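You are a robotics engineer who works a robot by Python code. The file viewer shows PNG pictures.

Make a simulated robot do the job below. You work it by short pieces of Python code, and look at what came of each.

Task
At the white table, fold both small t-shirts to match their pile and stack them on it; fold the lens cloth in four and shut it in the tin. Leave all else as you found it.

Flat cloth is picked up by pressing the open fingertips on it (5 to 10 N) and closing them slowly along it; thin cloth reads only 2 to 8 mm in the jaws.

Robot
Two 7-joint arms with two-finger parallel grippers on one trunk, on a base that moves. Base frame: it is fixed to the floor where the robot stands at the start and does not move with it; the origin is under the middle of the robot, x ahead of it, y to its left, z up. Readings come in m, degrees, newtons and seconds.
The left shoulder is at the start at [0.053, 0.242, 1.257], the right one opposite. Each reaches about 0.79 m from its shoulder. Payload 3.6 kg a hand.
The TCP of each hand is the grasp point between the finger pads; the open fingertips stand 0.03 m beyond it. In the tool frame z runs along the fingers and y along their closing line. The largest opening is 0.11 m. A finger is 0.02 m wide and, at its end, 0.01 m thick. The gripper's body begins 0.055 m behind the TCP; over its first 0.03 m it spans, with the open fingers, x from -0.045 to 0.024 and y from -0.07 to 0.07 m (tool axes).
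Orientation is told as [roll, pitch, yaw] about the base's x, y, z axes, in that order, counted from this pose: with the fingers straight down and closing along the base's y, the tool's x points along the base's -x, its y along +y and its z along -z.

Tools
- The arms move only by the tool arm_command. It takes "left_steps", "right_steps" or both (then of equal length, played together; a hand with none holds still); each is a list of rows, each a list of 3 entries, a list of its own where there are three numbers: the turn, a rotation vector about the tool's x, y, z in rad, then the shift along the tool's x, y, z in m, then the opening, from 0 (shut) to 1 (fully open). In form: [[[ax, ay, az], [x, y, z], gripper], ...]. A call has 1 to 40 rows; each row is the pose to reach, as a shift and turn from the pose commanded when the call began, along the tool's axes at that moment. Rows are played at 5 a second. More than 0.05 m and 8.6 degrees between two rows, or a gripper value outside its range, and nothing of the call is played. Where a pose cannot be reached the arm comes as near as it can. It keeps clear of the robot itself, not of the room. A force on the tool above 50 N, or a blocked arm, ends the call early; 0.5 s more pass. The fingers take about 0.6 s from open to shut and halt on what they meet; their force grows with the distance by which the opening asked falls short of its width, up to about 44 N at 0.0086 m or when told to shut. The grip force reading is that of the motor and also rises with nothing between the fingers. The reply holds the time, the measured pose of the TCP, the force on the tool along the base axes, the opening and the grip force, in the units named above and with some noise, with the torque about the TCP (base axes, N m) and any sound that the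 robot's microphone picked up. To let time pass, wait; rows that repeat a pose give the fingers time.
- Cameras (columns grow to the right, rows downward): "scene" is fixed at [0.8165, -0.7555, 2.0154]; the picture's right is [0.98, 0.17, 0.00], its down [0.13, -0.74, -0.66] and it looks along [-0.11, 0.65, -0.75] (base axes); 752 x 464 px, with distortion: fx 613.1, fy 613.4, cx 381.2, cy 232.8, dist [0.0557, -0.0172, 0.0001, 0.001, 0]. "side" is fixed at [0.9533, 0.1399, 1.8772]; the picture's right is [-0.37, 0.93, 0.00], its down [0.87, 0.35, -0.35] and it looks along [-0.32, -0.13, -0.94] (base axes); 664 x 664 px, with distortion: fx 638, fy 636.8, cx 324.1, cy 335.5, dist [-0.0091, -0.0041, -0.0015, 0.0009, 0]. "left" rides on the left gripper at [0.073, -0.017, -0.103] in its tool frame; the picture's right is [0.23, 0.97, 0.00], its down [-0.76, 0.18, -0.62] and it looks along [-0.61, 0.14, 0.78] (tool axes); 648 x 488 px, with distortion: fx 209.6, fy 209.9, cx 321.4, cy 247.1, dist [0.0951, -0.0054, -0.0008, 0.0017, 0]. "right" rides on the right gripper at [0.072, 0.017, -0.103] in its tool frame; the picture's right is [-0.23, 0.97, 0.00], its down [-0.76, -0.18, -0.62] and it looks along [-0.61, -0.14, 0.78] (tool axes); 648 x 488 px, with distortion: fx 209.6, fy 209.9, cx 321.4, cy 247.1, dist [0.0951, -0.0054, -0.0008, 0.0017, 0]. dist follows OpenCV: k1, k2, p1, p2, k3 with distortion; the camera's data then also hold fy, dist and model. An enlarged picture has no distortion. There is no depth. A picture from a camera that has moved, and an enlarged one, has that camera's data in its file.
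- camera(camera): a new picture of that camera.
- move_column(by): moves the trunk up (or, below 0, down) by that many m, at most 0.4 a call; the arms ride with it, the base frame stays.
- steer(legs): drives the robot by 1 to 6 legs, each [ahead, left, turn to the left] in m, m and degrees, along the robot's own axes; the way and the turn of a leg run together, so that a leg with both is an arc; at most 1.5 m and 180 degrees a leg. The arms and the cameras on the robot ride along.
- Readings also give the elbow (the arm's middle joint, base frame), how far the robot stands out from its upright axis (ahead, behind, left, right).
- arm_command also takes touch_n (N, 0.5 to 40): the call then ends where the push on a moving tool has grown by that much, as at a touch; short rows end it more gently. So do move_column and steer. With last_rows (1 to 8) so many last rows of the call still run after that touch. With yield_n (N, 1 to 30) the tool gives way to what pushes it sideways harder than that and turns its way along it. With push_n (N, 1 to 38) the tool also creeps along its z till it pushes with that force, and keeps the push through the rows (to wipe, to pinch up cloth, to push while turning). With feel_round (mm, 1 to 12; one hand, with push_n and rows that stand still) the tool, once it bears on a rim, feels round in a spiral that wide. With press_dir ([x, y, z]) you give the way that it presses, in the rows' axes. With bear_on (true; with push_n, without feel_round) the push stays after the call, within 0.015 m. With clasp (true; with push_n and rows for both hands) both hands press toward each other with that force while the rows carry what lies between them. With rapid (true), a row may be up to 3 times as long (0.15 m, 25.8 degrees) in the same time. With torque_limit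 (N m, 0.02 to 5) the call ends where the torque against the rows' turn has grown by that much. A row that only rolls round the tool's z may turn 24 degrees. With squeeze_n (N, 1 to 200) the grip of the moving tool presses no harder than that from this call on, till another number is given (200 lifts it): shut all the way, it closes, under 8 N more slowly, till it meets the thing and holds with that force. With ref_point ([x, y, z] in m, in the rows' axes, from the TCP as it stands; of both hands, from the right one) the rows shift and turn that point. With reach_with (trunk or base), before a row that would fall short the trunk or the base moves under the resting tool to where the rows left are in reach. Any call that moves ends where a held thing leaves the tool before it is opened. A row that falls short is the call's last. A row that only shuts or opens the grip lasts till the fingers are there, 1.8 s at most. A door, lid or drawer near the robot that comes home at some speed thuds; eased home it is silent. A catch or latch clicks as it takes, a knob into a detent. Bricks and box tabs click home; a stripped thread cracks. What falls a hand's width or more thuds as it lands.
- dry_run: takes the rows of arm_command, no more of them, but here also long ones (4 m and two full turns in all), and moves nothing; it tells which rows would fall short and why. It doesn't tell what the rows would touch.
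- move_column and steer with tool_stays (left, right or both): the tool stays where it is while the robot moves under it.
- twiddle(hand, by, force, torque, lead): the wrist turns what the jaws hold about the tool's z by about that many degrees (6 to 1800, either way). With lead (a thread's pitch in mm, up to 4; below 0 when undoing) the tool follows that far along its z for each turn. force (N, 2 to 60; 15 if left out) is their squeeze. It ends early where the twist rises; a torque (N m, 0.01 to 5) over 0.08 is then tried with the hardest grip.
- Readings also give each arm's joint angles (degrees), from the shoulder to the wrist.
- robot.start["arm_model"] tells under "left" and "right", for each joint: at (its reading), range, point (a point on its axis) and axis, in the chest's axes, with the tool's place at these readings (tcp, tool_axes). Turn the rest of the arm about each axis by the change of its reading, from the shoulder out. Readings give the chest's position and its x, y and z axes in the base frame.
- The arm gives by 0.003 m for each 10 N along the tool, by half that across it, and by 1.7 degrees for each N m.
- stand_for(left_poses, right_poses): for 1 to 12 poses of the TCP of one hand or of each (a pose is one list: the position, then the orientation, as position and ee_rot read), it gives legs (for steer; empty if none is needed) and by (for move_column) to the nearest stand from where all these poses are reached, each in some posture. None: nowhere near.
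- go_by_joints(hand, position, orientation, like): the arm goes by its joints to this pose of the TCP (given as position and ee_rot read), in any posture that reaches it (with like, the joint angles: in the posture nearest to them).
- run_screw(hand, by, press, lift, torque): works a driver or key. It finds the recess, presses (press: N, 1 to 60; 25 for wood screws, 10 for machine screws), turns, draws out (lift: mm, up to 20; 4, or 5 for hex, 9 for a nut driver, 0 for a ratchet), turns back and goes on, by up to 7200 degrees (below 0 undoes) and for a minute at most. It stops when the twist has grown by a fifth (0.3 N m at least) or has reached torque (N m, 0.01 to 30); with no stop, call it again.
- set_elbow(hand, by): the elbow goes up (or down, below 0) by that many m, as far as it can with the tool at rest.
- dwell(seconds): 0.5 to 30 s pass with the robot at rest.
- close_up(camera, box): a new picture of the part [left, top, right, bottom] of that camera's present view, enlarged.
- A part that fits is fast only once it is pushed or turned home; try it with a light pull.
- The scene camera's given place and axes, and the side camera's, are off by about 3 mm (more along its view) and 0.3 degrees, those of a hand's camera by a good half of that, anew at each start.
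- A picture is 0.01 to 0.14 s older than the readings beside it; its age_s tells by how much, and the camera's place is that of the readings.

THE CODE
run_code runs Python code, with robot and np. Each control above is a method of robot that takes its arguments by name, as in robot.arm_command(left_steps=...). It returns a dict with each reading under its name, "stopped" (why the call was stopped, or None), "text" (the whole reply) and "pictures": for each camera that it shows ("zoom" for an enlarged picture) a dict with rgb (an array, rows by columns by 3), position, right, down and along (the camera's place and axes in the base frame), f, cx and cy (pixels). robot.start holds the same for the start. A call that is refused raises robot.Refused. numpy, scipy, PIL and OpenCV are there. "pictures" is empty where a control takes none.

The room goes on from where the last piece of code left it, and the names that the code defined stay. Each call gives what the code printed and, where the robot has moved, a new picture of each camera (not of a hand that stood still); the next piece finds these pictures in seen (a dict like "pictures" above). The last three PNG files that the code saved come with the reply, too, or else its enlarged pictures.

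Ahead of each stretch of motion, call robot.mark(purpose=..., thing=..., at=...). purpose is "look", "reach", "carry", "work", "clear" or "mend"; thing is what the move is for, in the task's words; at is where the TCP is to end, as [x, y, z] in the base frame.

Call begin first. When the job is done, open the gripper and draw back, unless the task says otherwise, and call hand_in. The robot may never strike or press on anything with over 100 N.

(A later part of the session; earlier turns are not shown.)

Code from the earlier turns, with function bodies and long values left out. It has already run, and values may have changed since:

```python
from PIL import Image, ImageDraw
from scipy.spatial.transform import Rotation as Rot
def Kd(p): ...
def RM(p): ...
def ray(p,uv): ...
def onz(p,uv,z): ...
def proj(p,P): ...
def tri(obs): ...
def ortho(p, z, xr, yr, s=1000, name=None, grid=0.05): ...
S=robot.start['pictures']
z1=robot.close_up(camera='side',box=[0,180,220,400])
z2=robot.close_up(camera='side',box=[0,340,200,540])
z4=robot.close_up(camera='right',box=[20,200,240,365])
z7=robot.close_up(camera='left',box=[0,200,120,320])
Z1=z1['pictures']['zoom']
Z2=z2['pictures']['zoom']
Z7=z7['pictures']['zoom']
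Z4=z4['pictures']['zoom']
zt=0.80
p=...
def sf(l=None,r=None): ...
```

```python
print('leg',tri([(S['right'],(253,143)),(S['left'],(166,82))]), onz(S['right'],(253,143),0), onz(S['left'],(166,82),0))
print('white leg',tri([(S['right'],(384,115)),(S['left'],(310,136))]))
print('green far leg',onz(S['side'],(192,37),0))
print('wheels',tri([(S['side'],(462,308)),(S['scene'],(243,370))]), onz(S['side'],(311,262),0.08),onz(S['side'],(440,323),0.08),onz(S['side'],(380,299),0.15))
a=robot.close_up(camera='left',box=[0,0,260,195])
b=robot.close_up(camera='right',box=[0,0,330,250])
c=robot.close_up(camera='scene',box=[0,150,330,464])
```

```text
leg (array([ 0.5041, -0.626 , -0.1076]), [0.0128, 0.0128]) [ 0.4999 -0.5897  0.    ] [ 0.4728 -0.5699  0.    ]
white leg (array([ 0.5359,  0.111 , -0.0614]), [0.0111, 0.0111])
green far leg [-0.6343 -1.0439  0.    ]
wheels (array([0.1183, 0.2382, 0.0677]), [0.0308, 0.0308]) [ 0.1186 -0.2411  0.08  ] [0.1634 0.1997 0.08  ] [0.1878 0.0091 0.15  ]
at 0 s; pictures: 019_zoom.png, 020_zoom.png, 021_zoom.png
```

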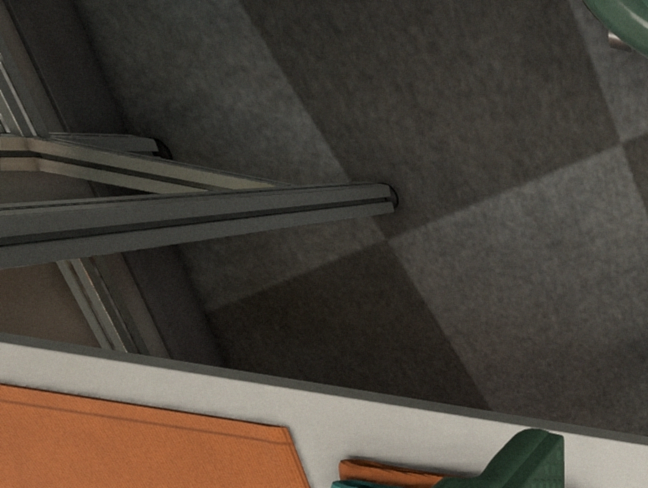

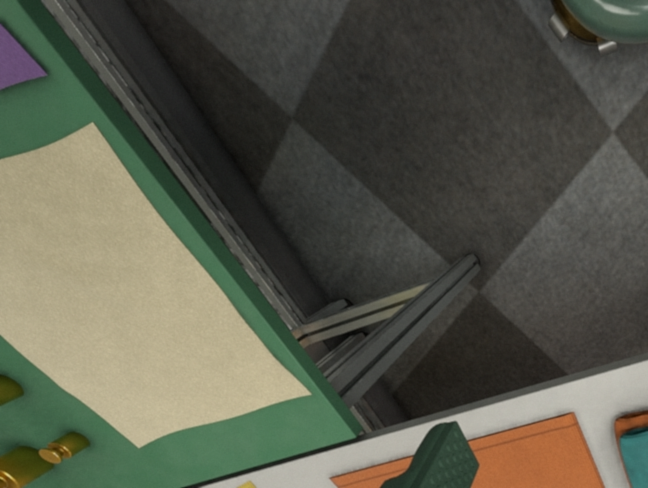

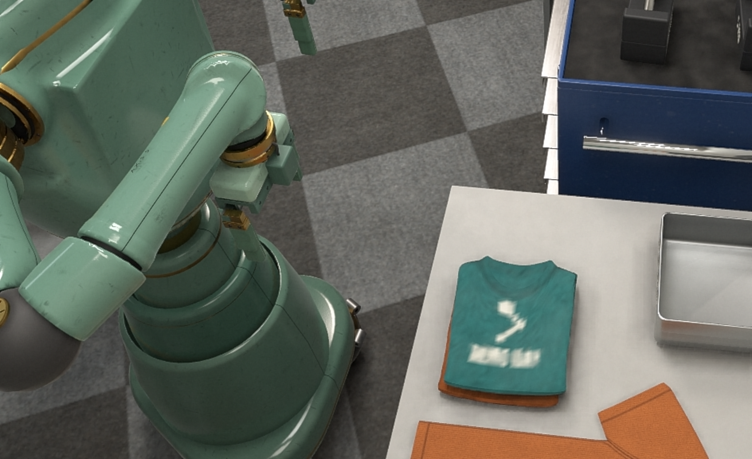

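```python
from scipy.optimize import least_squares
AM=robot.start['arm_model']
R0=np.diag([-1.,1,-1])
def rpy2R(r): return Rot.from_euler('xyz',r,degrees=True).as_matrix()@R0
def R2rpy(R): return Rot.from_matrix(R@R0.T).as_euler('xyz',degrees=True)
def rod(a,t):
    K=np.array([[0,-a[2],a[1]],[a[2],0,-a[0]],[-a[1],a[0],0]]);return np.eye(3)+np.sin(t)*K+(1-np.cos(t))*K@K
MOD={h:dict(at=np.radians(AM[h]['at']),rng=np.radians(AM[h]['range']),pt=np.array(AM[h]['point']),ax=np.array([np.array(a)/np.linalg.norm(a) for a in AM[h]['axis']]),tcp=np.array(AM[h]['tcp']),R=np.array(AM[h]['tool_axes']).T) for h in AM}
def fk(h,q):
    m=MOD[h];R=np.eye(3);t=np.zeros(3);pts=[];axs=[]
    for i in range(7):
        pts.append(R@m['pt'][i]+t);axs.append(R@m['ax'][i])
        Ri=rod(m['ax'][i],q[i]-m['at'][i]);ti=m['pt'][i]-Ri@m['pt'][i]
        t=R@ti+t;R=R@Ri
    return R@m['tcp']+t,R@m['R'],np.array(pts),np.array(axs)
Cp=np.array(robot.start['chest position']);CR=np.array(robot.start['chest axes']).T
for h in MOD:
    p,R,pts,axs=fk(h,MOD[h]['at']);print(h,CR@p+Cp,R2rpy(CR@R),CR@pts[3]+Cp)
    print(np.linalg.norm(pts[3]-pts[1]),np.linalg.norm(pts[5]-pts[3]),np.linalg.norm(p-pts[5]))
    print('wrist pts in tool',(pts[4:]-p)@R,'axes',axs[4:]@R)
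def chest(stand):
    x,y,hd,dz=stand;Rz=Rot.from_euler('z',hd,degrees=True).as_matrix()
    return Rz@(Cp+[0,0,dz])+[x,y,0],Rz@CR
def ik(h,P,R,stand,q0=None,it=120):
    cp,cR=chest(stand);Pt=cR.T@(np.array(P)-cp);Rt=cR.T@R;m=MOD[h]
    q=(m['at'] if q0 is None else q0).copy();lo=m['rng'][:,0]+0.03;hi=m['rng'][:,1]-0.03
    for k in range(it):
        p,Rc,pts,axs=fk(h,q)
        e=np.r_[Pt-p,0.2*Rot.from_matrix(Rt@Rc.T).as_rotvec()]
        if np.linalg.norm(e)<2e-4:break
        J=np.vstack([np.cross(axs,p-pts).T,0.2*axs.T])
        dq=J.T@np.linalg.solve(J@J.T+1e-4*np.eye(6),e)
        bad=((q<=lo+1e-6)&(dq<0))|((q>=hi-1e-6)&(dq>0))
        if bad.any():
            J[:,bad]=0;dq=J.T@np.linalg.solve(J@J.T+1e-4*np.eye(6),e)
        n=np.abs(dq).max()
        if n>0.2:dq*=0.2/n
        q=np.clip(q+dq,lo,hi)
    return q,np.linalg.norm(e),pts@cR.T+cp
for dz in (0,-0.1,-0.15,-0.2):
  for x in np.arange(0.5,0.75,0.01):
    q,e,pts=ik('left',[x,0.242,0.83],R0,(0,0,0,dz))
    if e>1e-3: print(dz,x,np.degrees(q).round());break
for yaw in (-120,-90,-60,-30,0,30,60,90,120):
    q,e,pts=ik('left',[0.45,0.15,0.83],rpy2R([0,0,yaw]),(0,0,0,-0.1));print(yaw,np.degrees(q).round(),round(e,4),pts[3])
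```

```text
left [0.3245 0.1221 1.1911] [0.452  0.1566 0.3332] [0.3121 0.404  1.3236]
0.3133418261260376 0.28947464483094204 0.19004994080504206
wrist pts in tool [[-0.011   0.1926 -0.1563]
 [ 0.     -0.     -0.1901]
 [-0.      0.0001 -0.135 ]] axes [[-0.0563  0.9835  0.1723]
 [-0.662   0.5583 -0.5002]
 [-0.0001 -0.0001 -1.    ]]
right [ 0.3705 -0.1845  1.154 ] [ 0.2078 -0.2878 -0.0445] [ 0.2798 -0.4549  1.2891]
0.3133597453407186 0.2894840064666786 0.19008424448122996
wrist pts in tool [[ 0.0423 -0.1885 -0.1578]
 [ 0.0001 -0.     -0.1901]
 [ 0.     -0.     -0.135 ]] axes [[-0.2156  0.9625 -0.1649]
 [ 0.4887  0.7149  0.5001]
 [ 0.     -0.      1.    ]]
0 0.5800000000000001 [  83.   19. -123.   47.  -90.   64. -170.]
-0.1 0.5900000000000001 [  96.   24. -125.   58.  -90.   73. -170.]
-0.15 0.5900000000000001 [ 103.   25. -125.   63.  -90.   77. -170.]
-0.2 0.5800000000000001 [ 110.   28. -126.   69.  -90.   82. -170.]
-120 [ 112.   19. -145.  119. -148.   44. -170.] 0.1056 [0.3471 0.3251 1.2233]
-90 [ 114.   18. -145.  114. -124.   44. -170.] 0.0587 [0.3455 0.3219 1.2337]
-60 [ 115.   17. -145.  106.  -98.   44. -170.] 0.0771 [0.3436 0.2804 1.266 ]
-30 [  83.   35.  -99.  100. -130.   91. -169.] 0.0 [0.3181 0.3963 1.0955]
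0 [  80.   35.  -95.  100. -133.   94. -141.] 0.0 [0.3143 0.3976 1.0838]
30 [  77.   35.  -91.  100. -137.   98. -114.] 0.0 [0.3102 0.3982 1.0716]
60 [  74.   35.  -87.  100. -140.  102.  -86.] 0.0 [0.3057 0.398  1.0584]
90 [  70.   35.  -82.  100. -145.  106.  -59.] 0.0 [0.3005 0.3967 1.0443]
120 [  66.   34.  -77.  100. -150.  110.  -33.] 0.0 [0.2949 0.3941 1.0295]
at 0 s; pictures: none, as the robot has not moved
```

```python
A=robot.close_up(camera='side',box=[165,255,345,415])['pictures']['zoom']
B=robot.close_up(camera='scene',box=[280,310,420,450])['pictures']['zoom']
for n,a,b in [('collar near',(586,293),(318,48)),('collar far',(526,483),(461,57)),('sh far',(447,542),(519,88)),('sh near',(562,207),(256,68)),('fold near',(192,119),(221,329)),('fold far',(66,432),(494,350)),('print',(404,293),(342,150))]:
    print(n,tri([(A,a),(B,b)]))
I1=ortho(A,0.83,(0.48,0.78),(-0.3,0.05),s=2000);I2=ortho(B,0.83,(0.48,0.78),(-0.3,0.05),s=2000)
I=Image.new('RGB',(1400,600));I.paste(I1,(0,0));I.paste(I2,(700,0));I.save('pile.png')
T1=robot.close_up(camera='side',box=[115,425,335,645])['pictures']['zoom']
T2=robot.close_up(camera='scene',box=[430,240,590,400])['pictures']['zoom']
Image.fromarray(T1['rgb']).save('t1.png');Image.fromarray(T2['rgb']).save('t2.png')
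```

```text
collar near (array([ 0.573 , -0.0144,  0.8294]), [0.0008, 0.0008])
collar far (array([ 0.6714, -0.0047,  0.8297]), [0.0008, 0.0008])
sh far (array([ 0.7141, -0.0266,  0.8373]), [0.0019, 0.0019])
sh near (array([ 0.5369, -0.0409,  0.8346]), [0.0001, 0.0001])
fold near (array([ 0.5609, -0.2276,  0.8325]), [0.0004, 0.0004])
fold far (array([ 0.7299, -0.2125,  0.834 ]), [0.0007, 0.0007])
print (array([ 0.6079, -0.0936,  0.8366]), [0.0007, 0.0007])
at 0 s; pictures: pile.png, t1.png, t2.png
```

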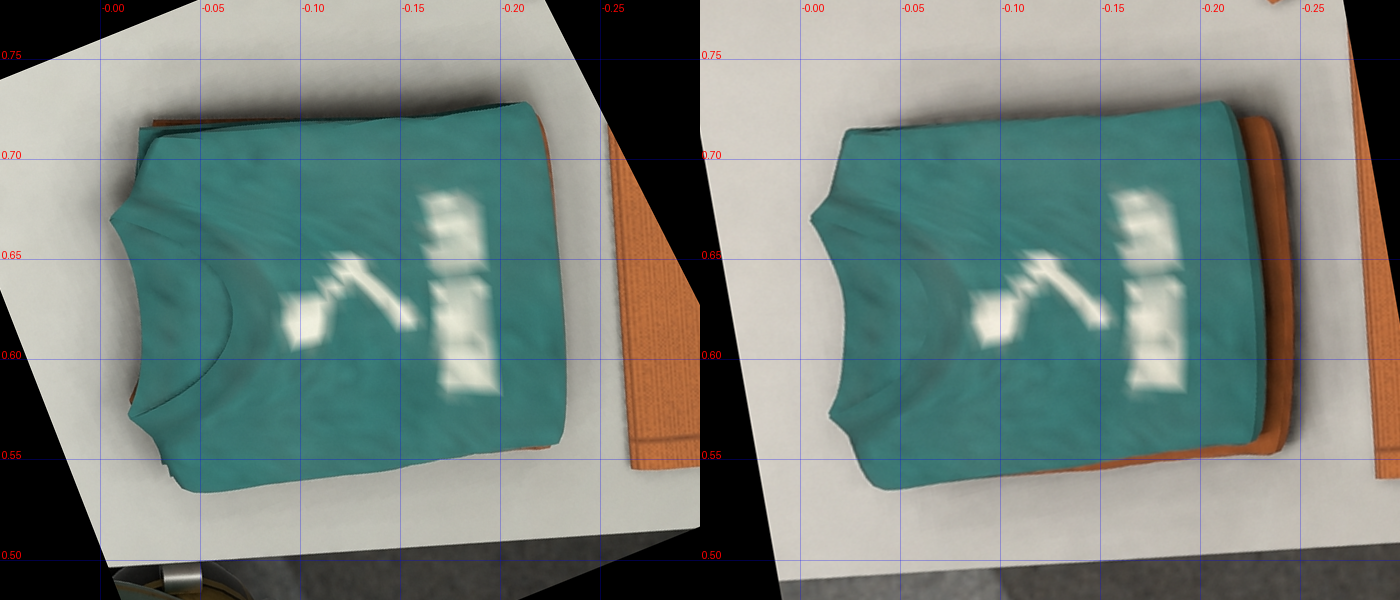

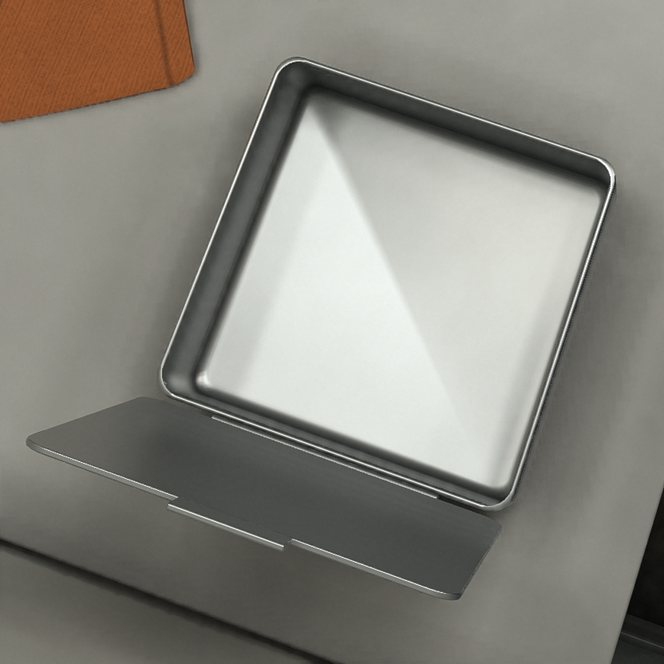

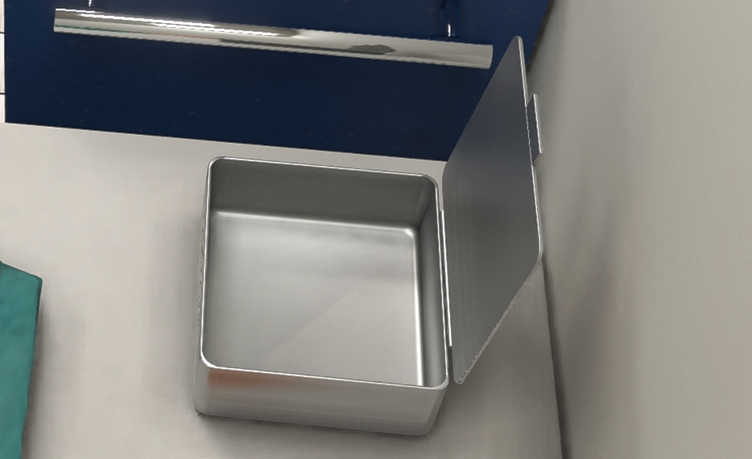

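```python
def seg_d(a,b,c,d):
    t=np.linspace(0,1,7)[:,None];P=a+(b-a)*t;Q=c+(d-c)*t
    return np.linalg.norm(P[:,None]-Q[None],axis=2).min()
def ik2(h,P,R,stand,q0,it=60):
    # tracking ik with pull to the joint centres
    cp,cR=chest(stand);Pt=cR.T@(np.array(P)-cp);Rt=cR.T@R;m=MOD[h]
    q=q0.copy();lo=m['rng'][:,0]+0.03;hi=m['rng'][:,1]-0.03;mid=(lo+hi)/2;half=(hi-lo)/2
    for k in range(it):
        p,Rc,pts,axs=fk(h,q)
        e=np.r_[Pt-p,0.2*Rot.from_matrix(Rt@Rc.T).as_rotvec()]
        if np.linalg.norm(e)<3e-4 and k>3:break
        J=np.vstack([np.cross(axs,p-pts).T,0.2*axs.T])
        Jp=J.T@np.linalg.inv(J@J.T+1e-4*np.eye(6));dq=Jp@e
        if k<4: dq+=(np.eye(7)-Jp@J)@(-0.15*((q-mid)/half)**5)
        bad=((q<=lo+1e-6)&(dq<0))|((q>=hi-1e-6)&(dq>0))
        if bad.any():
            J[:,bad]=0;dq=J.T@np.linalg.solve(J@J.T+1e-4*np.eye(6),e)
        n=np.abs(dq).max()
        if n>0.25:dq*=0.25/n
        q=np.clip(q+dq,lo,hi)
    return q,np.linalg.norm(e),pts@cR.T+cp
def wrist(P,R): return np.array(P)-0.19*R[:,2]
def shoulder(h,stand):
    cp,cR=chest(stand);return cp+cR@MOD[h]['pt'][1]
def body_d(P,stand):
    cp,cR=chest(stand);c=cR.T@(P-cp)
    w=0.17 if c[2]>-0.25 else 0.13
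    d=np.maximum(np.abs(c-[0.02,0,-0.17])-[0.09,w-0.05,0.22],0);return np.linalg.norm(d)-0.05
def quick(paths,stand):
    m=[]
    for h,pp in paths.items():
        s=shoulder(h,stand)
        for P,R in pp:
            w=wrist(P,R);d=np.linalg.norm(w-s)
            m+= [0.595-d,d-0.24,body_d(w,stand)-0.08,body_d(P+R@[0.08,0,-0.11],stand)-0.04]
    return min(m)
def room(stand):
    x,y=stand[:2]
    return min(0.4755+(0.1317-y)*0.0604-x-0.20, y-(-0.526+(x-0.512)*0.061)-0.22, np.hypot(x-0.485,y+0.575)-0.32, np.hypot(x-0.53,y-0.10)-0.32)
def full(paths,stand,q0=None,verbose=False):
    out={};worst=0;jm=99
    for h,pp in paths.items():
        q=(q0 or {}).get(h,MOD[h]['at']).copy();L=[]
        for i,(P,R) in enumerate(pp):
            q,e,pts=ik2(h,P,R,stand,q,it=150 if i==0 else 60)
            if i==0:
                for _ in range(4): q,e,pts=ik2(h,P,R,stand,q)
            worst=max(worst,e);jm=min(jm,np.degrees(np.minimum(q-MOD[h]['rng'][:,0],MOD[h]['rng'][:,1]-q)).min());L.append((pts,P,R))
            if verbose: print(h,i,np.degrees(q).round(),round(e,4),pts[3].round(2))
        out[h]=L
    cl=9
    if len(out)==2:
        for a,b in zip(out['left'],out['right']):
            sa=[(a[0][1],a[0][3]),(a[0][3],a[0][5]),(a[0][5],a[1]-0.06*a[2][:,2])];sb=[(b[0][1],b[0][3]),(b[0][3],b[0][5]),(b[0][5],b[1]-0.06*b[2][:,2])]
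            cl=min(cl,min(seg_d(*s,*t) for s in sa for t in sb))
    return round(worst,4),round(jm,1),round(cl,3)
def Rz(a): return Rot.from_euler('z',a,degrees=True).as_matrix()
def Rax(ax,a): return Rot.from_rotvec(np.array(ax,float)/np.linalg.norm(ax)*np.radians(a)).as_matrix()
O1=np.array([0.5452,-0.4424,0]);ang1=4.4;U=Rz(ang1)[:,0];V=Rz(ang1)[:,1];Zv=np.array([0,0,1.])
def uvz(u,v,z): return O1+u*U+v*V+z*Zv
def foldpath(u,v,vf,yaw,t0,t1,n=5):
    r=v-vf;out=[]
    for s in np.linspace(0,1,n):
        th=np.pi*s;tip=uvz(u,vf+r*np.cos(th),0.80+0.01*s+0.85*abs(r)*np.sin(th))
        R=Rax(U*np.sign(v),t0+(t1-t0)*s)@Rz(yaw)@R0
        out.append((tip-0.03*R[:,2],R))
    return out
import itertools,time
def search(paths,top=8,xs=np.arange(0.14,0.33,0.03),ys=np.arange(-0.33,0.05,0.03),hs=range(-90,50,10),dzs=(-0.1,),q0=None):
    c=[]
    for st in itertools.product(xs,ys,hs,dzs):
        if room(st)<0: continue
        m=quick(paths,st)
        if m>-0.03:c.append((m,st))
    c.sort(key=lambda a:-a[0])
    for m,st in c[:top]: print(round(m,3),np.round(st,2),full(paths,st,q0))
    return c
t=time.time()
print('left fold, left hand far')
PL={'left':foldpath(0.305,0.228,0.088,94,0,20),'right':foldpath(0.035,0.155,0.088,-86,0,45)}
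c=search(PL)
print('left fold, right hand far')
PL2={'right':foldpath(0.305,0.228,0.088,-86,0,30),'left':foldpath(0.035,0.155,0.088,94,0,45)}
c=search(PL2)
print('right fold, left far')
PR={'left':foldpath(0.305,-0.228,-0.088,94,0,30),'right':foldpath(0.035,-0.155,-0.088,-86,0,45)}
c=search(PR)
print('right fold, right far')
PR2={'right':foldpath(0.305,-0.228,-0.088,-86,0,30),'left':foldpath(0.035,-0.155,-0.088,94,0,45)}
c=search(PR2);print(time.time()-t)
```

```text
left fold, left hand far
0.031 [  0.23  -0.3  -50.    -0.1 ] (np.float64(0.0969), np.float64(1.7), np.float64(0.231))
0.013 [  0.26  -0.27 -60.    -0.1 ] (np.float64(0.0636), np.float64(1.7), np.float64(0.209))
0.012 [  0.26  -0.3  -60.    -0.1 ] (np.float64(0.0788), np.float64(1.7), np.float64(0.203))
0.011 [  0.23  -0.27 -50.    -0.1 ] (np.float64(0.0876), np.float64(1.7), np.float64(0.246))
0.01 [  0.26  -0.21 -60.    -0.1 ] (np.float64(0.0347), np.float64(1.7), np.float64(0.229))
0.009 [  0.26  -0.24 -60.    -0.1 ] (np.float64(0.0488), np.float64(1.7), np.float64(0.217))
0.009 [  0.23  -0.3  -60.    -0.1 ] (np.float64(0.12), np.float64(1.7), np.float64(0.214))
0.009 [  0.2  -0.3 -50.   -0.1] (np.float64(0.0927), np.float64(1.7), np.float64(0.249))
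left fold, right hand far
-0.022 [ 0.29 -0.3   0.   -0.1 ] (np.float64(0.0992), np.float64(1.7), np.float64(0.125))
right fold, left far
0.014 [  0.26  -0.3  -60.    -0.1 ] (np.float64(0.0993), np.float64(1.7), np.float64(0.22))
0.014 [  0.26  -0.3  -70.    -0.1 ] (np.float64(0.1486), np.float64(1.7), np.float64(0.207))
0.011 [  0.29  -0.3  -80.    -0.1 ] (np.float64(0.1399), np.float64(1.7), np.float64(0.192))
0.005 [  0.26  -0.27 -70.    -0.1 ] (np.float64(0.1141), np.float64(1.7), np.float64(0.215))
0.0 [  0.29  -0.27 -80.    -0.1 ] (np.float64(0.1273), np.float64(1.7), np.float64(0.194))
-0.002 [  0.29  -0.3  -70.    -0.1 ] (np.float64(0.1169), np.float64(1.7), np.float64(0.195))
-0.003 [  0.23  -0.3  -60.    -0.1 ] (np.float64(0.1109), np.float64(1.7), np.float64(0.204))
-0.004 [  0.29  -0.27 -70.    -0.1 ] (np.float64(0.1012), np.float64(1.7), np.float64(0.206))
right fold, right far
-0.012 [ 0.29 -0.3   0.   -0.1 ] (np.float64(0.0934), np.float64(1.7), np.float64(0.18))
-0.022 [  0.29  -0.27 -10.    -0.1 ] (np.float64(0.0721), np.float64(1.7), np.float64(0.135))
-0.025 [ 0.26 -0.3   0.   -0.1 ] (np.float64(0.094), np.float64(1.7), np.float64(0.135))
4.619979619979858
at 0 s; pictures: none, as the robot has not moved
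```

```python
print(full(PL,(0.26,-0.24,-50,-0.1),verbose=True))
for yl in (94,274):
  for yr in (-86,-266):
    PL={'left':foldpath(0.305,0.228,0.088,yl,0,20),'right':foldpath(0.035,0.155,0.088,yr,0,45)}
    print(yl,yr,full(PL,(0.26,-0.24,-50,-0.1)))
PR={'left':foldpath(0.305,-0.228,-0.088,94,0,30),'right':foldpath(0.035,-0.155,-0.088,-86,0,45)}
print(full(PR,(0.26,-0.3,-60,-0.1),verbose=True))
```

```text
left 0 [  65.   89.  -85.  112. -123.   78.  -33.] 0.0 [0.74 0.05 1.14]
left 1 [  74.   83.  -77.  112. -130.  108.  -41.] 0.0 [0.75 0.02 1.14]
left 2 [  88.   62.  -83.   97. -138.  126.  -46.] 0.0001 [ 0.79 -0.09  1.14]
left 3 [  91.   40.  -93.   70. -135.  122.  -47.] 0.0001 [ 0.78 -0.21  1.14]
left 4 [  84.   21.  -99.   40. -129.  114.  -54.] 0.0001 [ 0.73 -0.3   1.1 ]
right 0 [  55.  -21.  -87.   84. -162.  123.  -86.] 0.0173 [ 0.36 -0.52  1.  ]
right 1 [  67.  -18.  -86.   85. -147.  112.  -80.] 0.0003 [ 0.37 -0.55  1.02]
right 2 [  70.   -8.  -82.   86. -130.  104.  -86.] 0.0001 [ 0.34 -0.6   1.03]
right 3 [  69.   -1.  -80.   79. -117.   98.  -98.] 0.0 [ 0.32 -0.63  1.02]
right 4 [  65.   -1.  -80.   65. -105.   95. -114.] 0.0 [ 0.31 -0.62  1.  ]
(np.float64(0.0173), np.float64(1.7), np.float64(0.236))
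94 -86 (np.float64(0.0173), np.float64(1.7), np.float64(0.236))
94 -266 (np.float64(0.1079), np.float64(1.7), np.float64(0.264))
274 -86 (np.float64(0.1804), np.float64(1.7), np.float64(0.193))
274 -266 (np.float64(0.1804), np.float64(1.7), np.float64(0.195))
left 0 [  81.   32.  -89.   44. -121.   92.  -41.] 0.0 [ 0.75 -0.39  1.09]
left 1 [  88.   52.  -88.   75. -121.   93.  -30.] 0.0 [ 0.8  -0.3   1.13]
left 2 [  87.   76.  -84.  102. -118.   88.  -25.] 0.0 [ 0.8  -0.16  1.14]
left 3 [  77.   98.  -86.  117. -108.   63.  -26.] 0.0 [ 0.76 -0.06  1.16]
left 4 [  70.  102. -101.  114.  -96.   31.  -28.] 0.0 [ 0.75 -0.04  1.17]
right 0 [  83.  -16. -103.   60. -123.   91. -103.] 0.0001 [ 0.32 -0.66  1.09]
right 1 [  92.  -20. -107.   71. -126.   95.  -90.] 0.0001 [ 0.33 -0.65  1.13]
right 2 [  74.  -21.  -90.   80. -162.  132. -104.] 0.0159 [ 0.33 -0.63  1.09]
right 3 [  83.  -21. -103.   92. -162.  117.  -80.] 0.0949 [ 0.33 -0.62  1.06]
right 4 [  73.  -21. -106.   91. -162.  124.  -82.] 0.0993 [ 0.33 -0.63  1.08]
(np.float64(0.0993), np.float64(1.7), np.float64(0.22))
at 0 s; pictures: none, as the robot has not moved
```

```python
def search(paths,top=6,xs=np.arange(0.14,0.33,0.03),ys=np.arange(-0.33,0.1,0.04),hs=range(-90,50,10),dzs=(-0.08,),q0=None,nmax=90,mm=-0.005):
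    c=[]
    for st in itertools.product(xs,ys,hs,dzs):
        if room(st)<0: continue
        m=quick(paths,st)
        if m>mm:c.append((m,st))
    c.sort(key=lambda a:-a[0]);o=[]
    for m,st in c[:nmax]:
        e,j,cl=full(paths,st,q0);o.append((min(m,(j-2)/400,cl-0.12)-5*e,m,st,float(e),float(j),float(cl)))
    o.sort(key=lambda a:-a[0]);print(len(c),'candidates')
    for a in o[:top]:print(round(a[0],3),round(a[1],3),np.round(a[2],2),a[3:])
    return o
def foldpath(u,v,vf,yaw,t0,t1,n=5,l0=0,l1=0):
    r=v-vf;out=[]
    for s in np.linspace(0,1,n):
        th=np.pi*s;tip=uvz(u,vf+r*np.cos(th),0.80+0.01*s+0.85*abs(r)*np.sin(th))
        R=Rax(-V,l0+(l1-l0)*s)@Rax(U*np.sign(v),t0+(t1-t0)*s)@Rz(yaw)@R0
        out.append((tip-0.03*R[:,2],R))
    return out
t=time.time()
for t1,l1 in((10,15),(25,20)):
    PL={'left':foldpath(0.305,0.228,0.088,94,0,t1,l1=l1),'right':foldpath(0.035,0.155,0.088,-86,0,45)}
    c=search(PL)
for th in (20,40):
    PR={'left':foldpath(0.305,-0.228,-0.088,94,15,30),'right':foldpath(0.035,-0.155,-0.088,-86,0,th)}
    c=search(PR)
print(time.time()-t)
```

```text
33 candidates
0.008 0.009 [  0.29  -0.17 -50.    -0.08] (0.0001, 8.1, 0.225)
0.006 0.01 [  0.26  -0.29 -30.    -0.08] (0.0001, 4.8, 0.225)
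0.006 0.013 [  0.26  -0.17 -50.    -0.08] (0.0001, 4.6, 0.225)
0.003 0.003 [  0.26  -0.21 -40.    -0.08] (0.0001, 8.5, 0.225)
0.001 0.002 [  0.29  -0.21 -40.    -0.08] (0.0001, 11.0, 0.225)
0.0 0.001 [  0.23  -0.29 -30.    -0.08] (0.0001, 2.8, 0.219)
16 candidates
-0.004 -0.001 [  0.26  -0.21 -50.    -0.08] (0.0006, 1.7, 0.195)
-0.005 -0.004 [  0.29  -0.17 -60.    -0.08] (0.0002, 1.7, 0.205)
-0.067 0.002 [  0.26  -0.29 -40.    -0.08] (0.0132, 1.7, 0.2)
-0.11 0.004 [  0.26  -0.25 -50.    -0.08] (0.0218, 1.7, 0.204)
-0.123 0.002 [  0.23  -0.29 -40.    -0.08] (0.0245, 1.7, 0.19)
-0.168 0.006 [  0.26  -0.21 -60.    -0.08] (0.0334, 1.7, 0.205)
15 candidates
-0.001 0.006 [  0.29  -0.21 -60.    -0.08] (0.0001, 1.7, 0.25)
-0.001 0.003 [  0.29  -0.29 -50.    -0.08] (0.0001, 1.7, 0.256)
-0.002 0.007 [  0.26  -0.29 -50.    -0.08] (0.0002, 1.7, 0.24)
-0.005 -0.004 [  0.29  -0.25 -50.    -0.08] (0.0002, 5.2, 0.236)
-0.007 0.014 [  0.29  -0.25 -60.    -0.08] (0.0013, 1.7, 0.263)
-0.089 0.017 [  0.26  -0.25 -60.    -0.08] (0.0177, 1.7, 0.25)
11 candidates
-0.255 0.007 [  0.26  -0.29 -50.    -0.08] (0.0509, 1.7, 0.24)
-0.41 -0.001 [  0.29  -0.21 -60.    -0.08] (0.0819, 1.7, 0.25)
-0.438 0.015 [  0.26  -0.29 -60.    -0.08] (0.0875, 1.7, 0.237)
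-0.447 -0.005 [  0.29  -0.25 -70.    -0.08] (0.0885, 1.7, 0.228)
-0.48 0.011 [  0.23  -0.29 -60.    -0.08] (0.0959, 1.7, 0.249)
-0.496 0.016 [  0.26  -0.25 -60.    -0.08] (0.0991, 1.7, 0.25)
8.332550525665283
at 0 s; pictures: none, as the robot has not moved
```

```python
def overlay(p,curves,name,sc=1):
    I=Image.fromarray(p['rgb']).convert('RGB')
    if sc!=1:I=I.resize((I.width*sc,I.height*sc),Image.LANCZOS)
    D=ImageDraw.Draw(I)
    for c,col in curves:
        uv=proj(p,c)*sc+(sc-1)/2
        if len(uv)==1: D.ellipse([uv[0,0]-3,uv[0,1]-3,uv[0,0]+3,uv[0,1]+3],outline=col)
        else: D.line([tuple(x) for x in uv],fill=col,width=1)
    I.save(name)
def circ(c,r):
    a=np.linspace(0,2*np.pi,50);return np.array(c)+np.stack([r*np.cos(a),r*np.sin(a),0*a],1)
C1=robot.close_up(camera='side',box=[250,0,590,340])['pictures']['zoom']
C2=robot.close_up(camera='scene',box=[0,0,330,464])['pictures']['zoom']
cv=[(circ([0,0,0.8],0.1),'red'),(circ([0,0,0.65],0.11),'yellow'),(circ([0,0,0.45],0.14),'blue'),(circ([0,0,0.08],0.28),'white'),(circ([0.0,0,0.95],0.15),'magenta'),(circ([0.02,0,1.1],0.17),'cyan')]
overlay(C1,cv,'c1.png');overlay(S['scene'],cv,'c2.png',2)
```

```text
at 0 s; pictures: c1.png, c2.png
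```

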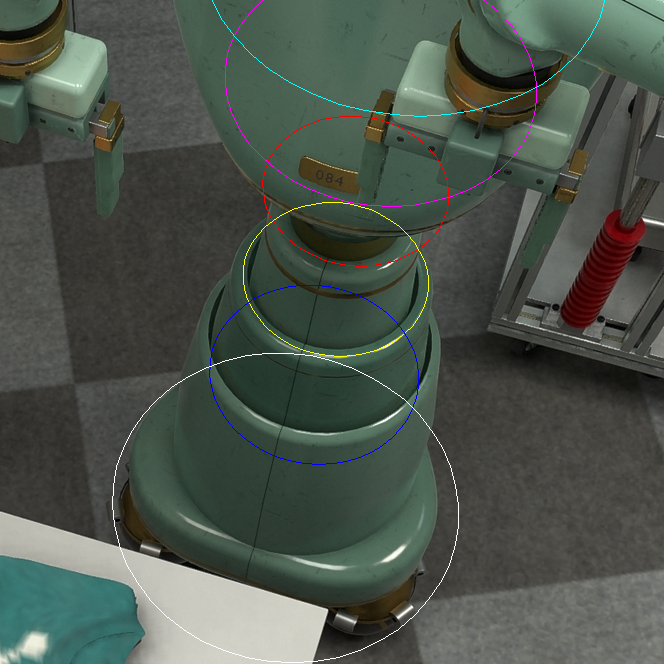

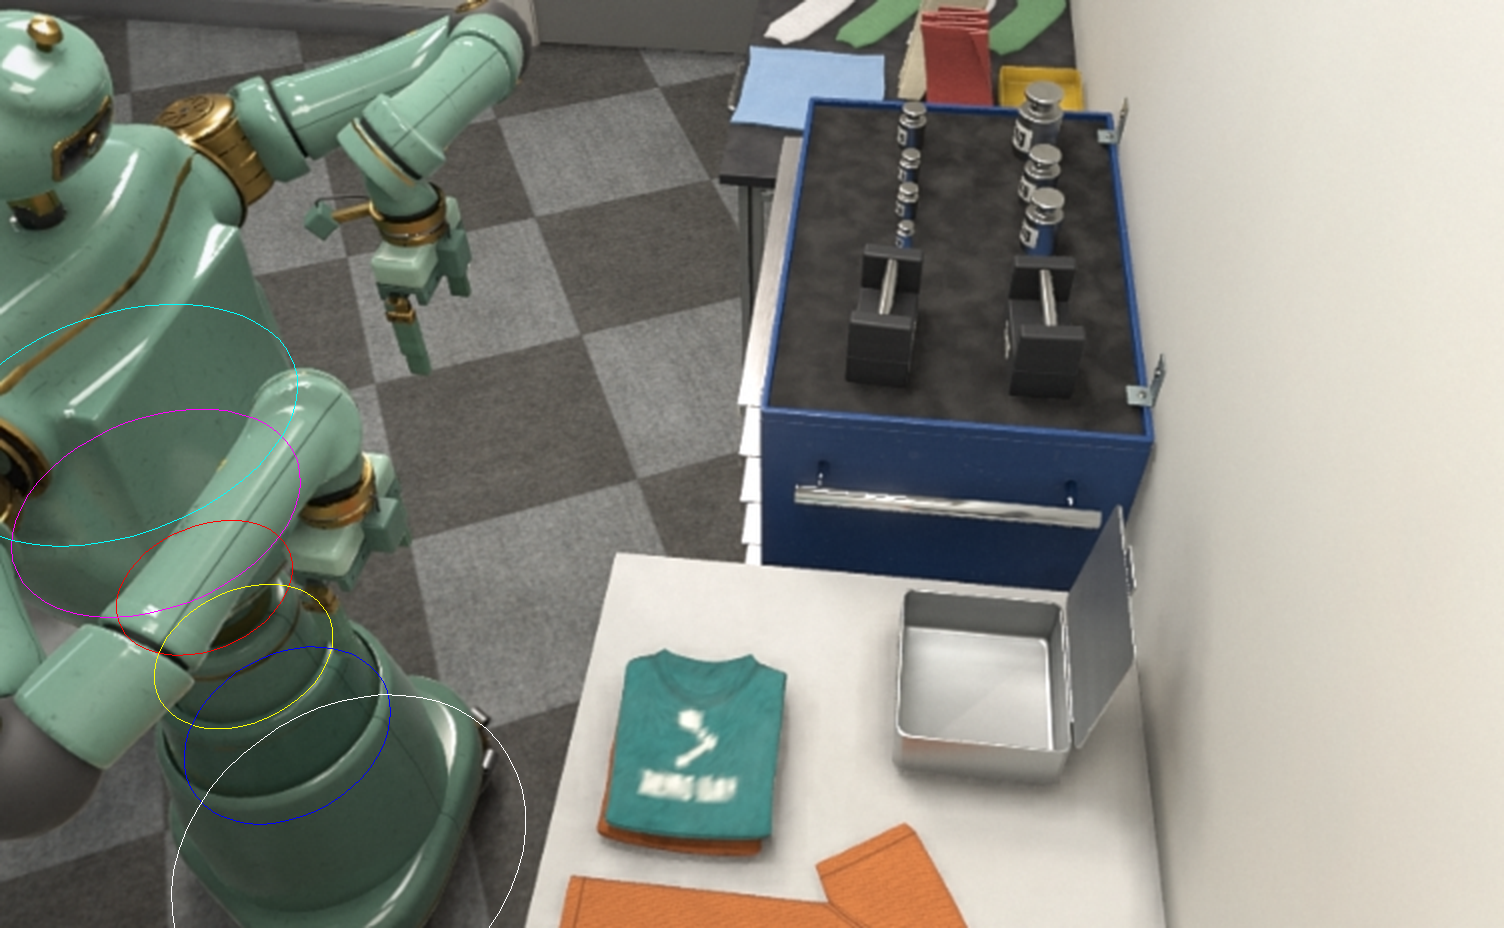

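```python
def room(stand):
    x,y=stand[:2]
    return min(0.4755+(0.1317-y)*0.0604-x-0.16, y-(-0.526+(x-0.512)*0.061)-0.18, np.hypot(x-0.485,y+0.575)-0.32, np.hypot(x-0.53,y-0.10)-0.32)
def body_d(P,stand):
    cp,cR=chest(stand);c=cR.T@(P-cp)
    d=np.maximum(np.abs(c-[0.0,0,-0.14])-[0.06,0.10,0.14],0);return np.linalg.norm(d)-0.08
PL={'left':foldpath(0.305,0.228,0.088,94,0,5,l1=20),'right':foldpath(0.035,0.155,0.088,-86,0,35)}
c1=search(PL,dzs=(-0.05,),top=10,nmax=120)
PR={'left':foldpath(0.305,-0.228,-0.088,94,20,35),'right':foldpath(0.035,-0.155,-0.088,-86,-10,15)}
c2=search(PR,dzs=(-0.05,),top=10,nmax=120)
```

```text
73 candidates
0.022 0.026 [  0.29  -0.21 -40.    -0.05] (0.0001, 10.8, 0.2)
0.021 0.022 [  0.29  -0.25 -30.    -0.05] (0.0001, 13.0, 0.2)
0.016 0.017 [  0.32  -0.17 -40.    -0.05] (0.0001, 19.5, 0.2)
0.015 0.018 [  0.26  -0.21 -40.    -0.05] (0.0001, 8.2, 0.2)
0.014 0.015 [  0.29  -0.29 -20.    -0.05] (0.0001, 14.6, 0.2)
0.014 0.034 [  0.29  -0.17 -50.    -0.05] (0.0001, 7.8, 0.2)
0.012 0.023 [  0.26  -0.33 -20.    -0.05] (0.0001, 6.9, 0.199)
0.01 0.011 [  0.29  -0.13 -50.    -0.05] (0.0001, 13.2, 0.2)
0.01 0.01 [  0.32  -0.17 -50.    -0.05] (0.0001, 11.0, 0.2)
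0.009 0.01 [  0.32  -0.21 -30.    -0.05] (0.0001, 14.4, 0.2)
24 candidates
0.016 0.017 [  0.32  -0.25 -50.    -0.05] (0.0001, 11.5, 0.27)
0.012 0.026 [  0.32  -0.21 -60.    -0.05] (0.0002, 7.1, 0.27)
0.009 0.017 [  0.32  -0.29 -50.    -0.05] (0.0001, 5.7, 0.27)
0.006 0.006 [  0.32  -0.29 -40.    -0.05] (0.0001, 14.7, 0.267)
0.002 0.009 [  0.29  -0.21 -60.    -0.05] (0.0001, 3.1, 0.269)
0.001 0.028 [  0.29  -0.29 -50.    -0.05] (0.0001, 2.8, 0.27)
0.0 0.03 [  0.32  -0.25 -60.    -0.05] (0.0001, 2.4, 0.27)
-0.001 -0.0 [  0.29  -0.25 -50.    -0.05] (0.0001, 8.3, 0.263)
-0.001 0.009 [  0.26  -0.29 -50.    -0.05] (0.0001, 1.7, 0.263)
-0.002 0.028 [  0.29  -0.25 -60.    -0.05] (0.0002, 1.7, 0.27)
at 0 s; pictures: none, as the robot has not moved
```

```python
from scipy.interpolate import PchipInterpolator, CubicSpline
ST=dict(robot.start)
def upd(o):
    for k,v in o.items():
        if k not in('pictures',): ST[k]=v
    return o
def pose(h): return np.array(ST[h+'_position'],float),rpy2R(ST[h+'_ee_rot'])
G={'left':1.0,'right':1.0}
def stand_now():
    x,y,hd=ST['robot x, y, heading'];return (x,y,hd,ST['chest position'][2]-Cp[2])
def qnow(): return {h:np.radians(ST[h+'_joint angles']) for h in MOD}
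def brief(o,hs=('left','right')):
    print('t',o.get('time'),'stopped',o.get('stopped'),'base',o.get('robot x, y, heading'),'chest',o.get('chest position'))
    for h in hs: print(' ',h,o.get(h+'_position'),o.get(h+'_ee_rot'),'F',o.get(h+'_ft_force'),'w',o.get(h+'_grip_width'),'gf',o.get(h+'_finger_force'),'q',o.get(h+'_joint angles'))
    for l in o['text'].split('\n'):
        if not l.startswith(('left_','right_','time','trunk travel','robot x','stands out','chest')) and l.strip(): print('  >',l)
def leg_to(x,y,hd):
    x0,y0,h0=ST['robot x, y, heading'];th=np.radians(hd-h0)
    d=Rz(-h0-np.degrees(th)/2)@[x-x0,y-y0,0]
    k=1 if abs(th)<1e-6 else (th/2)/np.sin(th/2)
    return [round(float(d[0]*k),4),round(float(d[1]*k),4),round(float(hd-h0),2)]
def spline(h,keys,ts=None,start=None):
    # keys: (P,R,g) ; returns function of s in 0..1
    P0,Rr=start or pose(h);keys=[(P0,Rr,G[h])]+list(keys)
    ts=np.linspace(0,1,len(keys)) if ts is None else np.r_[0,ts]
    fp=PchipInterpolator(ts,np.array([k[0] for k in keys]));fg=PchipInterpolator(ts,np.array([k[2] for k in keys],float))
    qs=np.array([Rot.from_matrix(k[1]).as_quat() for k in keys])
    for i in range(1,len(qs)):
        if qs[i]@qs[i-1]<0:qs[i]*=-1
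    fq=PchipInterpolator(ts,qs)
    return lambda s:(fp(s),Rot.from_quat(fq(s)).as_matrix(),float(np.clip(fg(s),0,1)))
def ease(n,a=0.2):
    t=(np.arange(n)+0.5)/n;v=np.minimum(1,np.minimum(t,1-t)/a+0.15);s=np.cumsum(v);return s/s[-1]
def sample(fs,v=0.2,w=36,n=None):
    for m in ([n] if n else range(2,121)):
        out={h:[f(s) for s in ease(m)] for h,f in fs.items()};ok=True
        for h,L in out.items():
            LL=[fs[h](0)]+L
            for a,b in zip(LL,LL[1:]):
                if np.linalg.norm(a[0]-b[0])>v/5 or Rot.from_matrix(a[1].T@b[1]).magnitude()>np.radians(w/5): ok=False;break
        if ok:break
    return out
def rows(h,L):
    P0,Rr=pose(h)
    return [[Rot.from_matrix(Rr.T@R).as_rotvec().round(5).tolist(),(Rr.T@(P-P0)).round(5).tolist(),round(float(g),4)] for P,R,g in L]
def dry(T):
    o=robot.dry_run(**{h+'_steps':rows(h,L) for h,L in T.items()});print('dry:',o['text']);return o
def play(T,show=True,**kw):
    n=len(next(iter(T.values())))
    k=int(np.ceil(n/40));m=int(np.ceil(n/k))
    for i in range(0,n,m):
        o=upd(robot.arm_command(**{h+'_steps':rows(h,L[i:i+m]) for h,L in T.items()},**kw))
        for h,L in T.items():G[h]=L[i:i+m][-1][2]
        if o['stopped']:break
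    if show:brief(o,list(T))
    return o
def mark(p,t,at): robot.mark(purpose=p,thing=t,at=[round(float(a),3) for a in at])
mark('reach','orange t-shirt, left sleeve and hem',uvz(0.305,0.228,0.83))
lg=leg_to(0.29,-0.21,-40);print(lg)
o=upd(robot.steer(legs=[lg]));brief(o)
```

```text
[0.3519, -0.1022, -40.0]
t 4.7 stopped None base [0.294, -0.2087, -39.6] chest [0.3171, -0.2315, 1.2588]
  left [0.6201, -0.3227, 1.1915] [0.5, 0.2, -39.1] F [-0.2, -0.1, 0.2] w 0.11 gf 0.1 q [108.3, 36.4, -77.7, 126.4, -112.5, 124.3, -130.2]
  right [0.4607, -0.589, 1.1542] [0.2, -0.3, -39.5] F [0.1, -0.2, 0.0] w 0.11 gf 0.1 q [102.0, 48.2, -80.1, 124.1, -120.9, 123.6, -145.7]
at 5 s; pictures: scene, right, left, side
```

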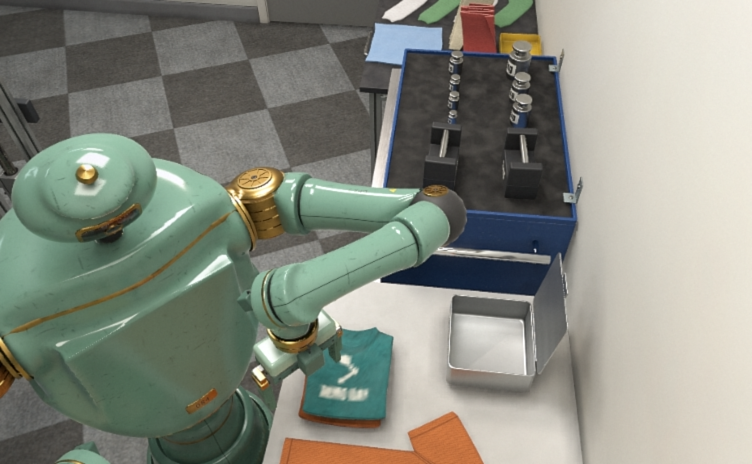

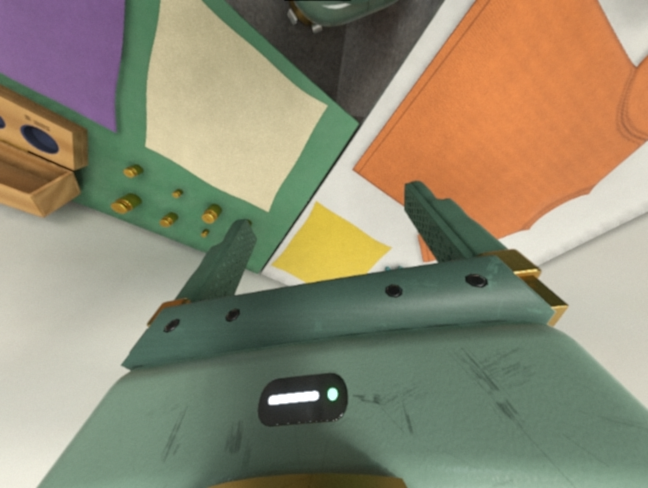

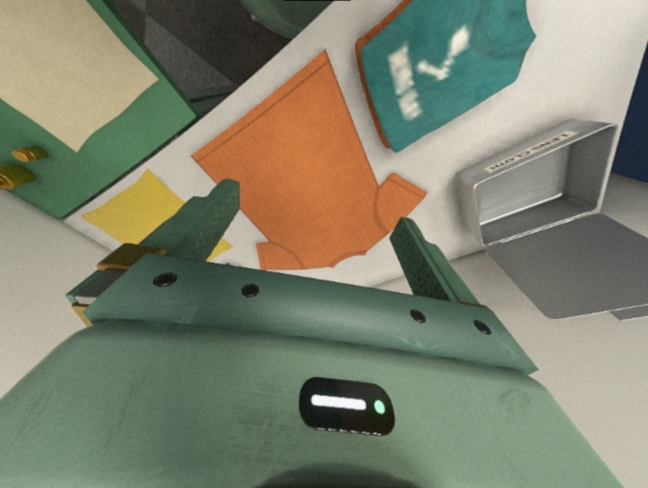

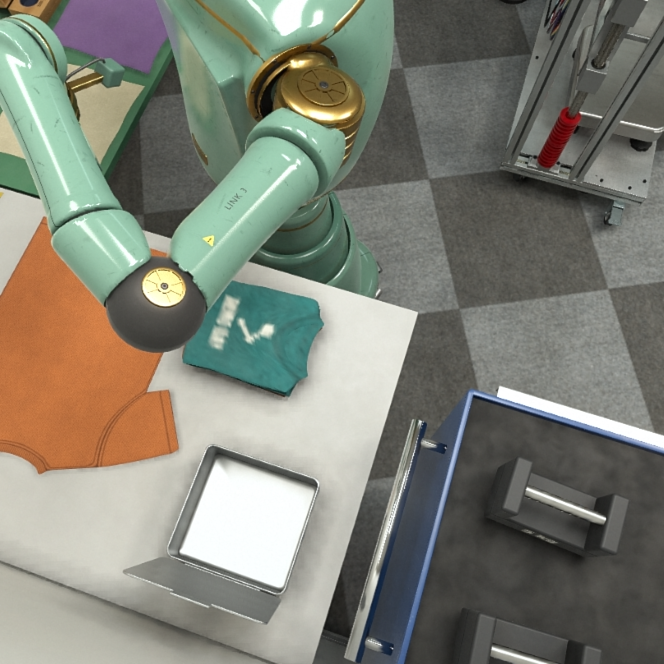

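```python
S2=dict(seen)
a=robot.close_up(camera='right',box=[330,210,470,315])
b=robot.close_up(camera='left',box=[160,200,300,305])
I1=ortho(S2['right'],0.80,(0.4,1.2),(-1.1,0.2),s=900,grid=0.1);I2=ortho(S2['left'],0.80,(0.4,1.2),(-1.1,0.2),s=900,grid=0.1)
I=Image.new('RGB',(I1.width,2*I1.height));I.paste(I1,(0,0));I.paste(I2,(0,I1.height));I.save('o.png')
Image.fromarray(a['pictures']['zoom']['rgb']).save('a.png');Image.fromarray(b['pictures']['zoom']['rgb']).save('b.png')
```

```text
at 5 s; pictures: o.png, a.png, b.png
```

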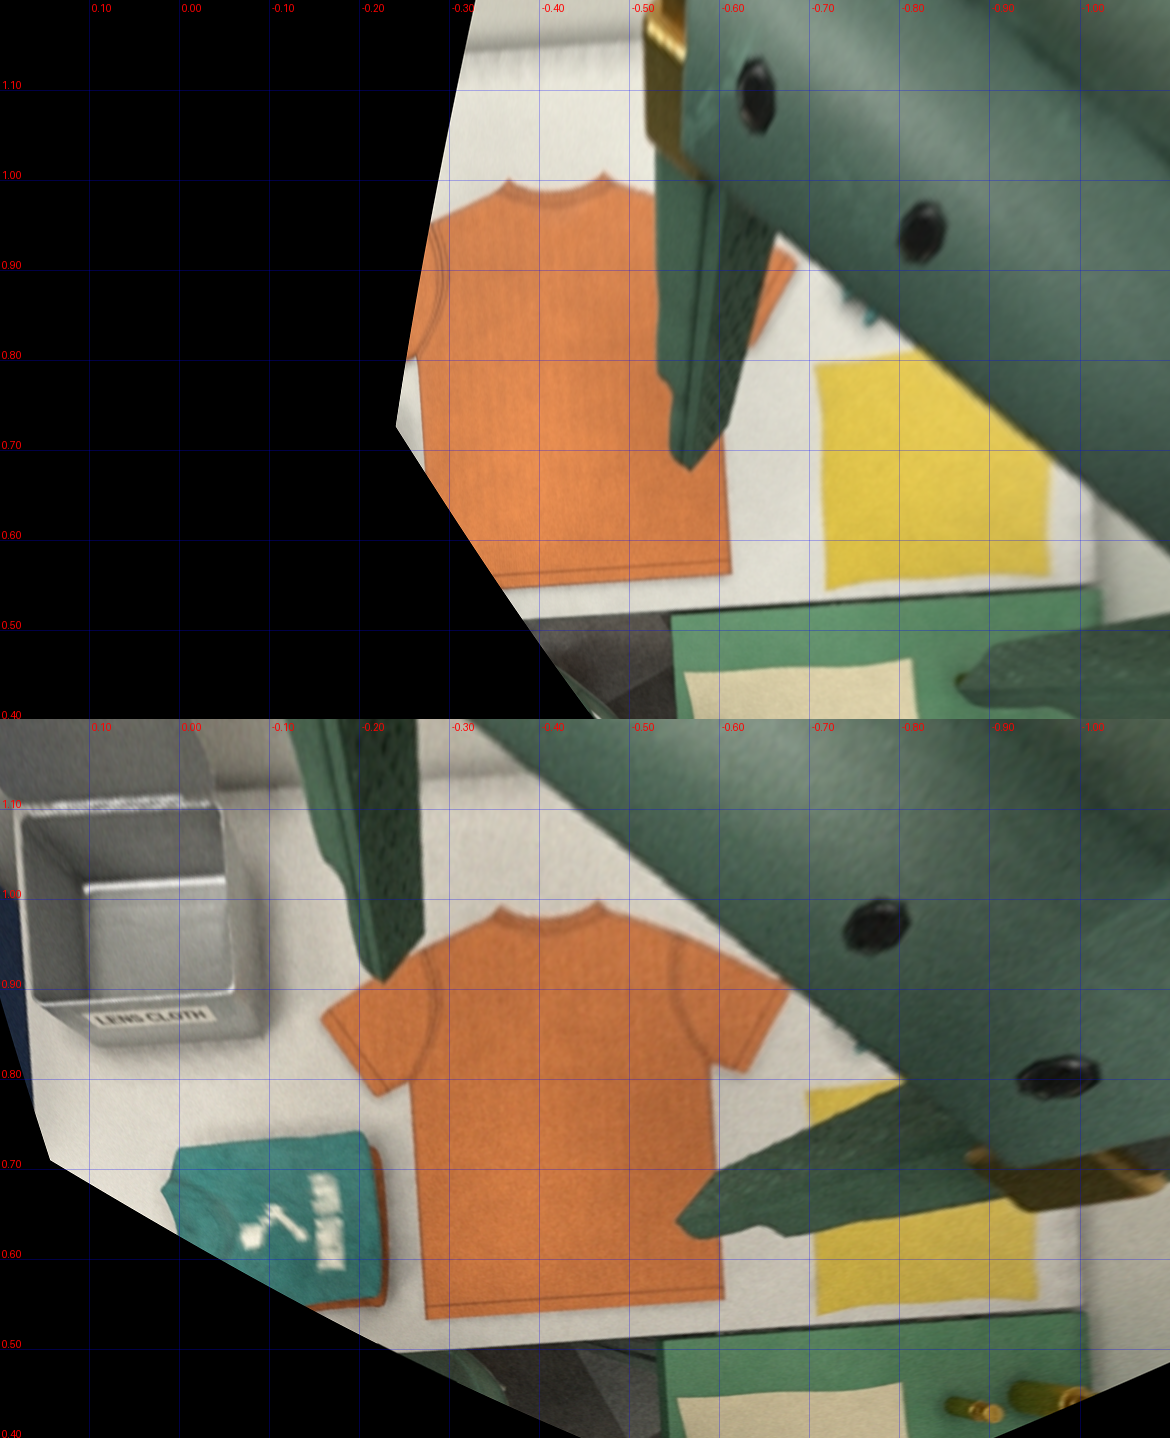

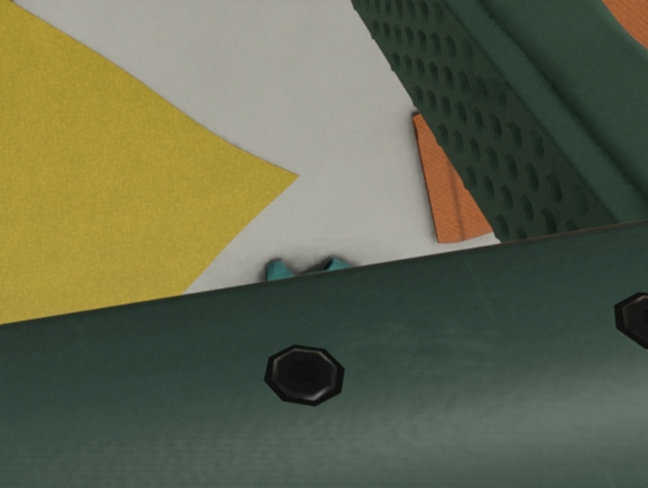

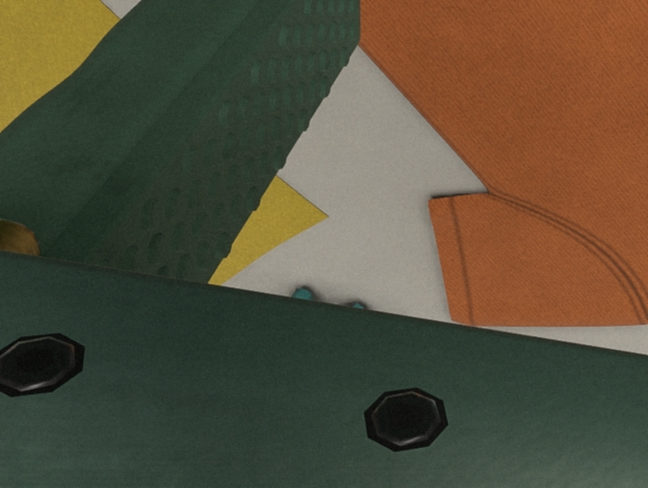

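```python
o=upd(robot.move_column(by=-0.05));brief(o)
ZT=0.80
def tipP(tip,R): return np.array(tip)-0.03*R[:,2]
Rl=Rz(ang1+90+31.5)@R0;Rr_=Rz(ang1-90)@R0
tl=uvz(0.314,0.223,ZT+0.016);tr=uvz(0.035,0.154,ZT+0.016)
g0=0.04/0.11
def approach(h,tip,R,g,up=0.07,frac=0.78):
    P=tipP(tip,R);return spline(h,[(P-up*R[:,2],R,g),(P,R,g)],[frac,1])
T=sample({'left':approach('left',tl,Rl,g0),'right':approach('right',tr,Rr_,g0)},v=0.23,w=42)
print(len(T['left']))
dry(T)
def foldfn(u,v,vf,yaw0,yaw1,t0,t1,l0,l1,g,z0,z1,hk=0.8,frame=None):
    r=v-vf
    def f(s):
        th=np.pi*s
        tip=uvz(u,vf+r*(0.6*np.cos(th)+0.4*(1-2*s)),z0+(z1-z0)*s+hk*abs(r)*np.sin(th))
        R=Rax(-V,l0+(l1-l0)*s)@Rax(U*np.sign(v),t0+(t1-t0)*s)@Rz(ang1+yaw0+(yaw1-yaw0)*s)@R0
        return tipP(tip,R),R,g
    return f
fl=foldfn(0.314,0.223,0.088,121.5,65,0,5,0,20,0,ZT,ZT+0.018);fr=foldfn(0.05,0.154,0.088,-90,-90,0,35,0,0,0,ZT,ZT+0.014)
dry({'left':T['left'][3::4]+[fl(s) for s in np.linspace(0,1,9)],'right':T['right'][3::4]+[fr(s) for s in np.linspace(0,1,9)]})
```

```text
t 5.9 stopped None base [0.2939, -0.2086, -39.6] chest [0.3277, -0.2401, 1.2086]
  left [0.6197, -0.3228, 1.1421] [0.4, 0.2, -39.0] F [0.2, 0.2, 0.3] w 0.11 gf 0.0 q [119.3, 37.5, -85.6, 128.9, -102.7, 113.9, -124.4]
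  right [0.4604, -0.5894, 1.1047] [0.2, -0.4, -39.4] F [-0.3, -0.2, 0.3] w 0.11 gf 0.0 q [113.0, 49.7, -89.2, 127.0, -112.6, 114.9, -140.2]
51
Traceback (most recent call last):
  File "code18", line 12, in <module>
    dry(T)
    ~~~^^^
  File "code16", line 48, in dry
    o=robot.dry_run(**{h+'_steps':rows(h,L) for h,L in T.items()});print('dry:',o['text']);return o
Refused: the rows must be a list of 1 to 40 entries
at 6 s; pictures: scene, right, left, side
```

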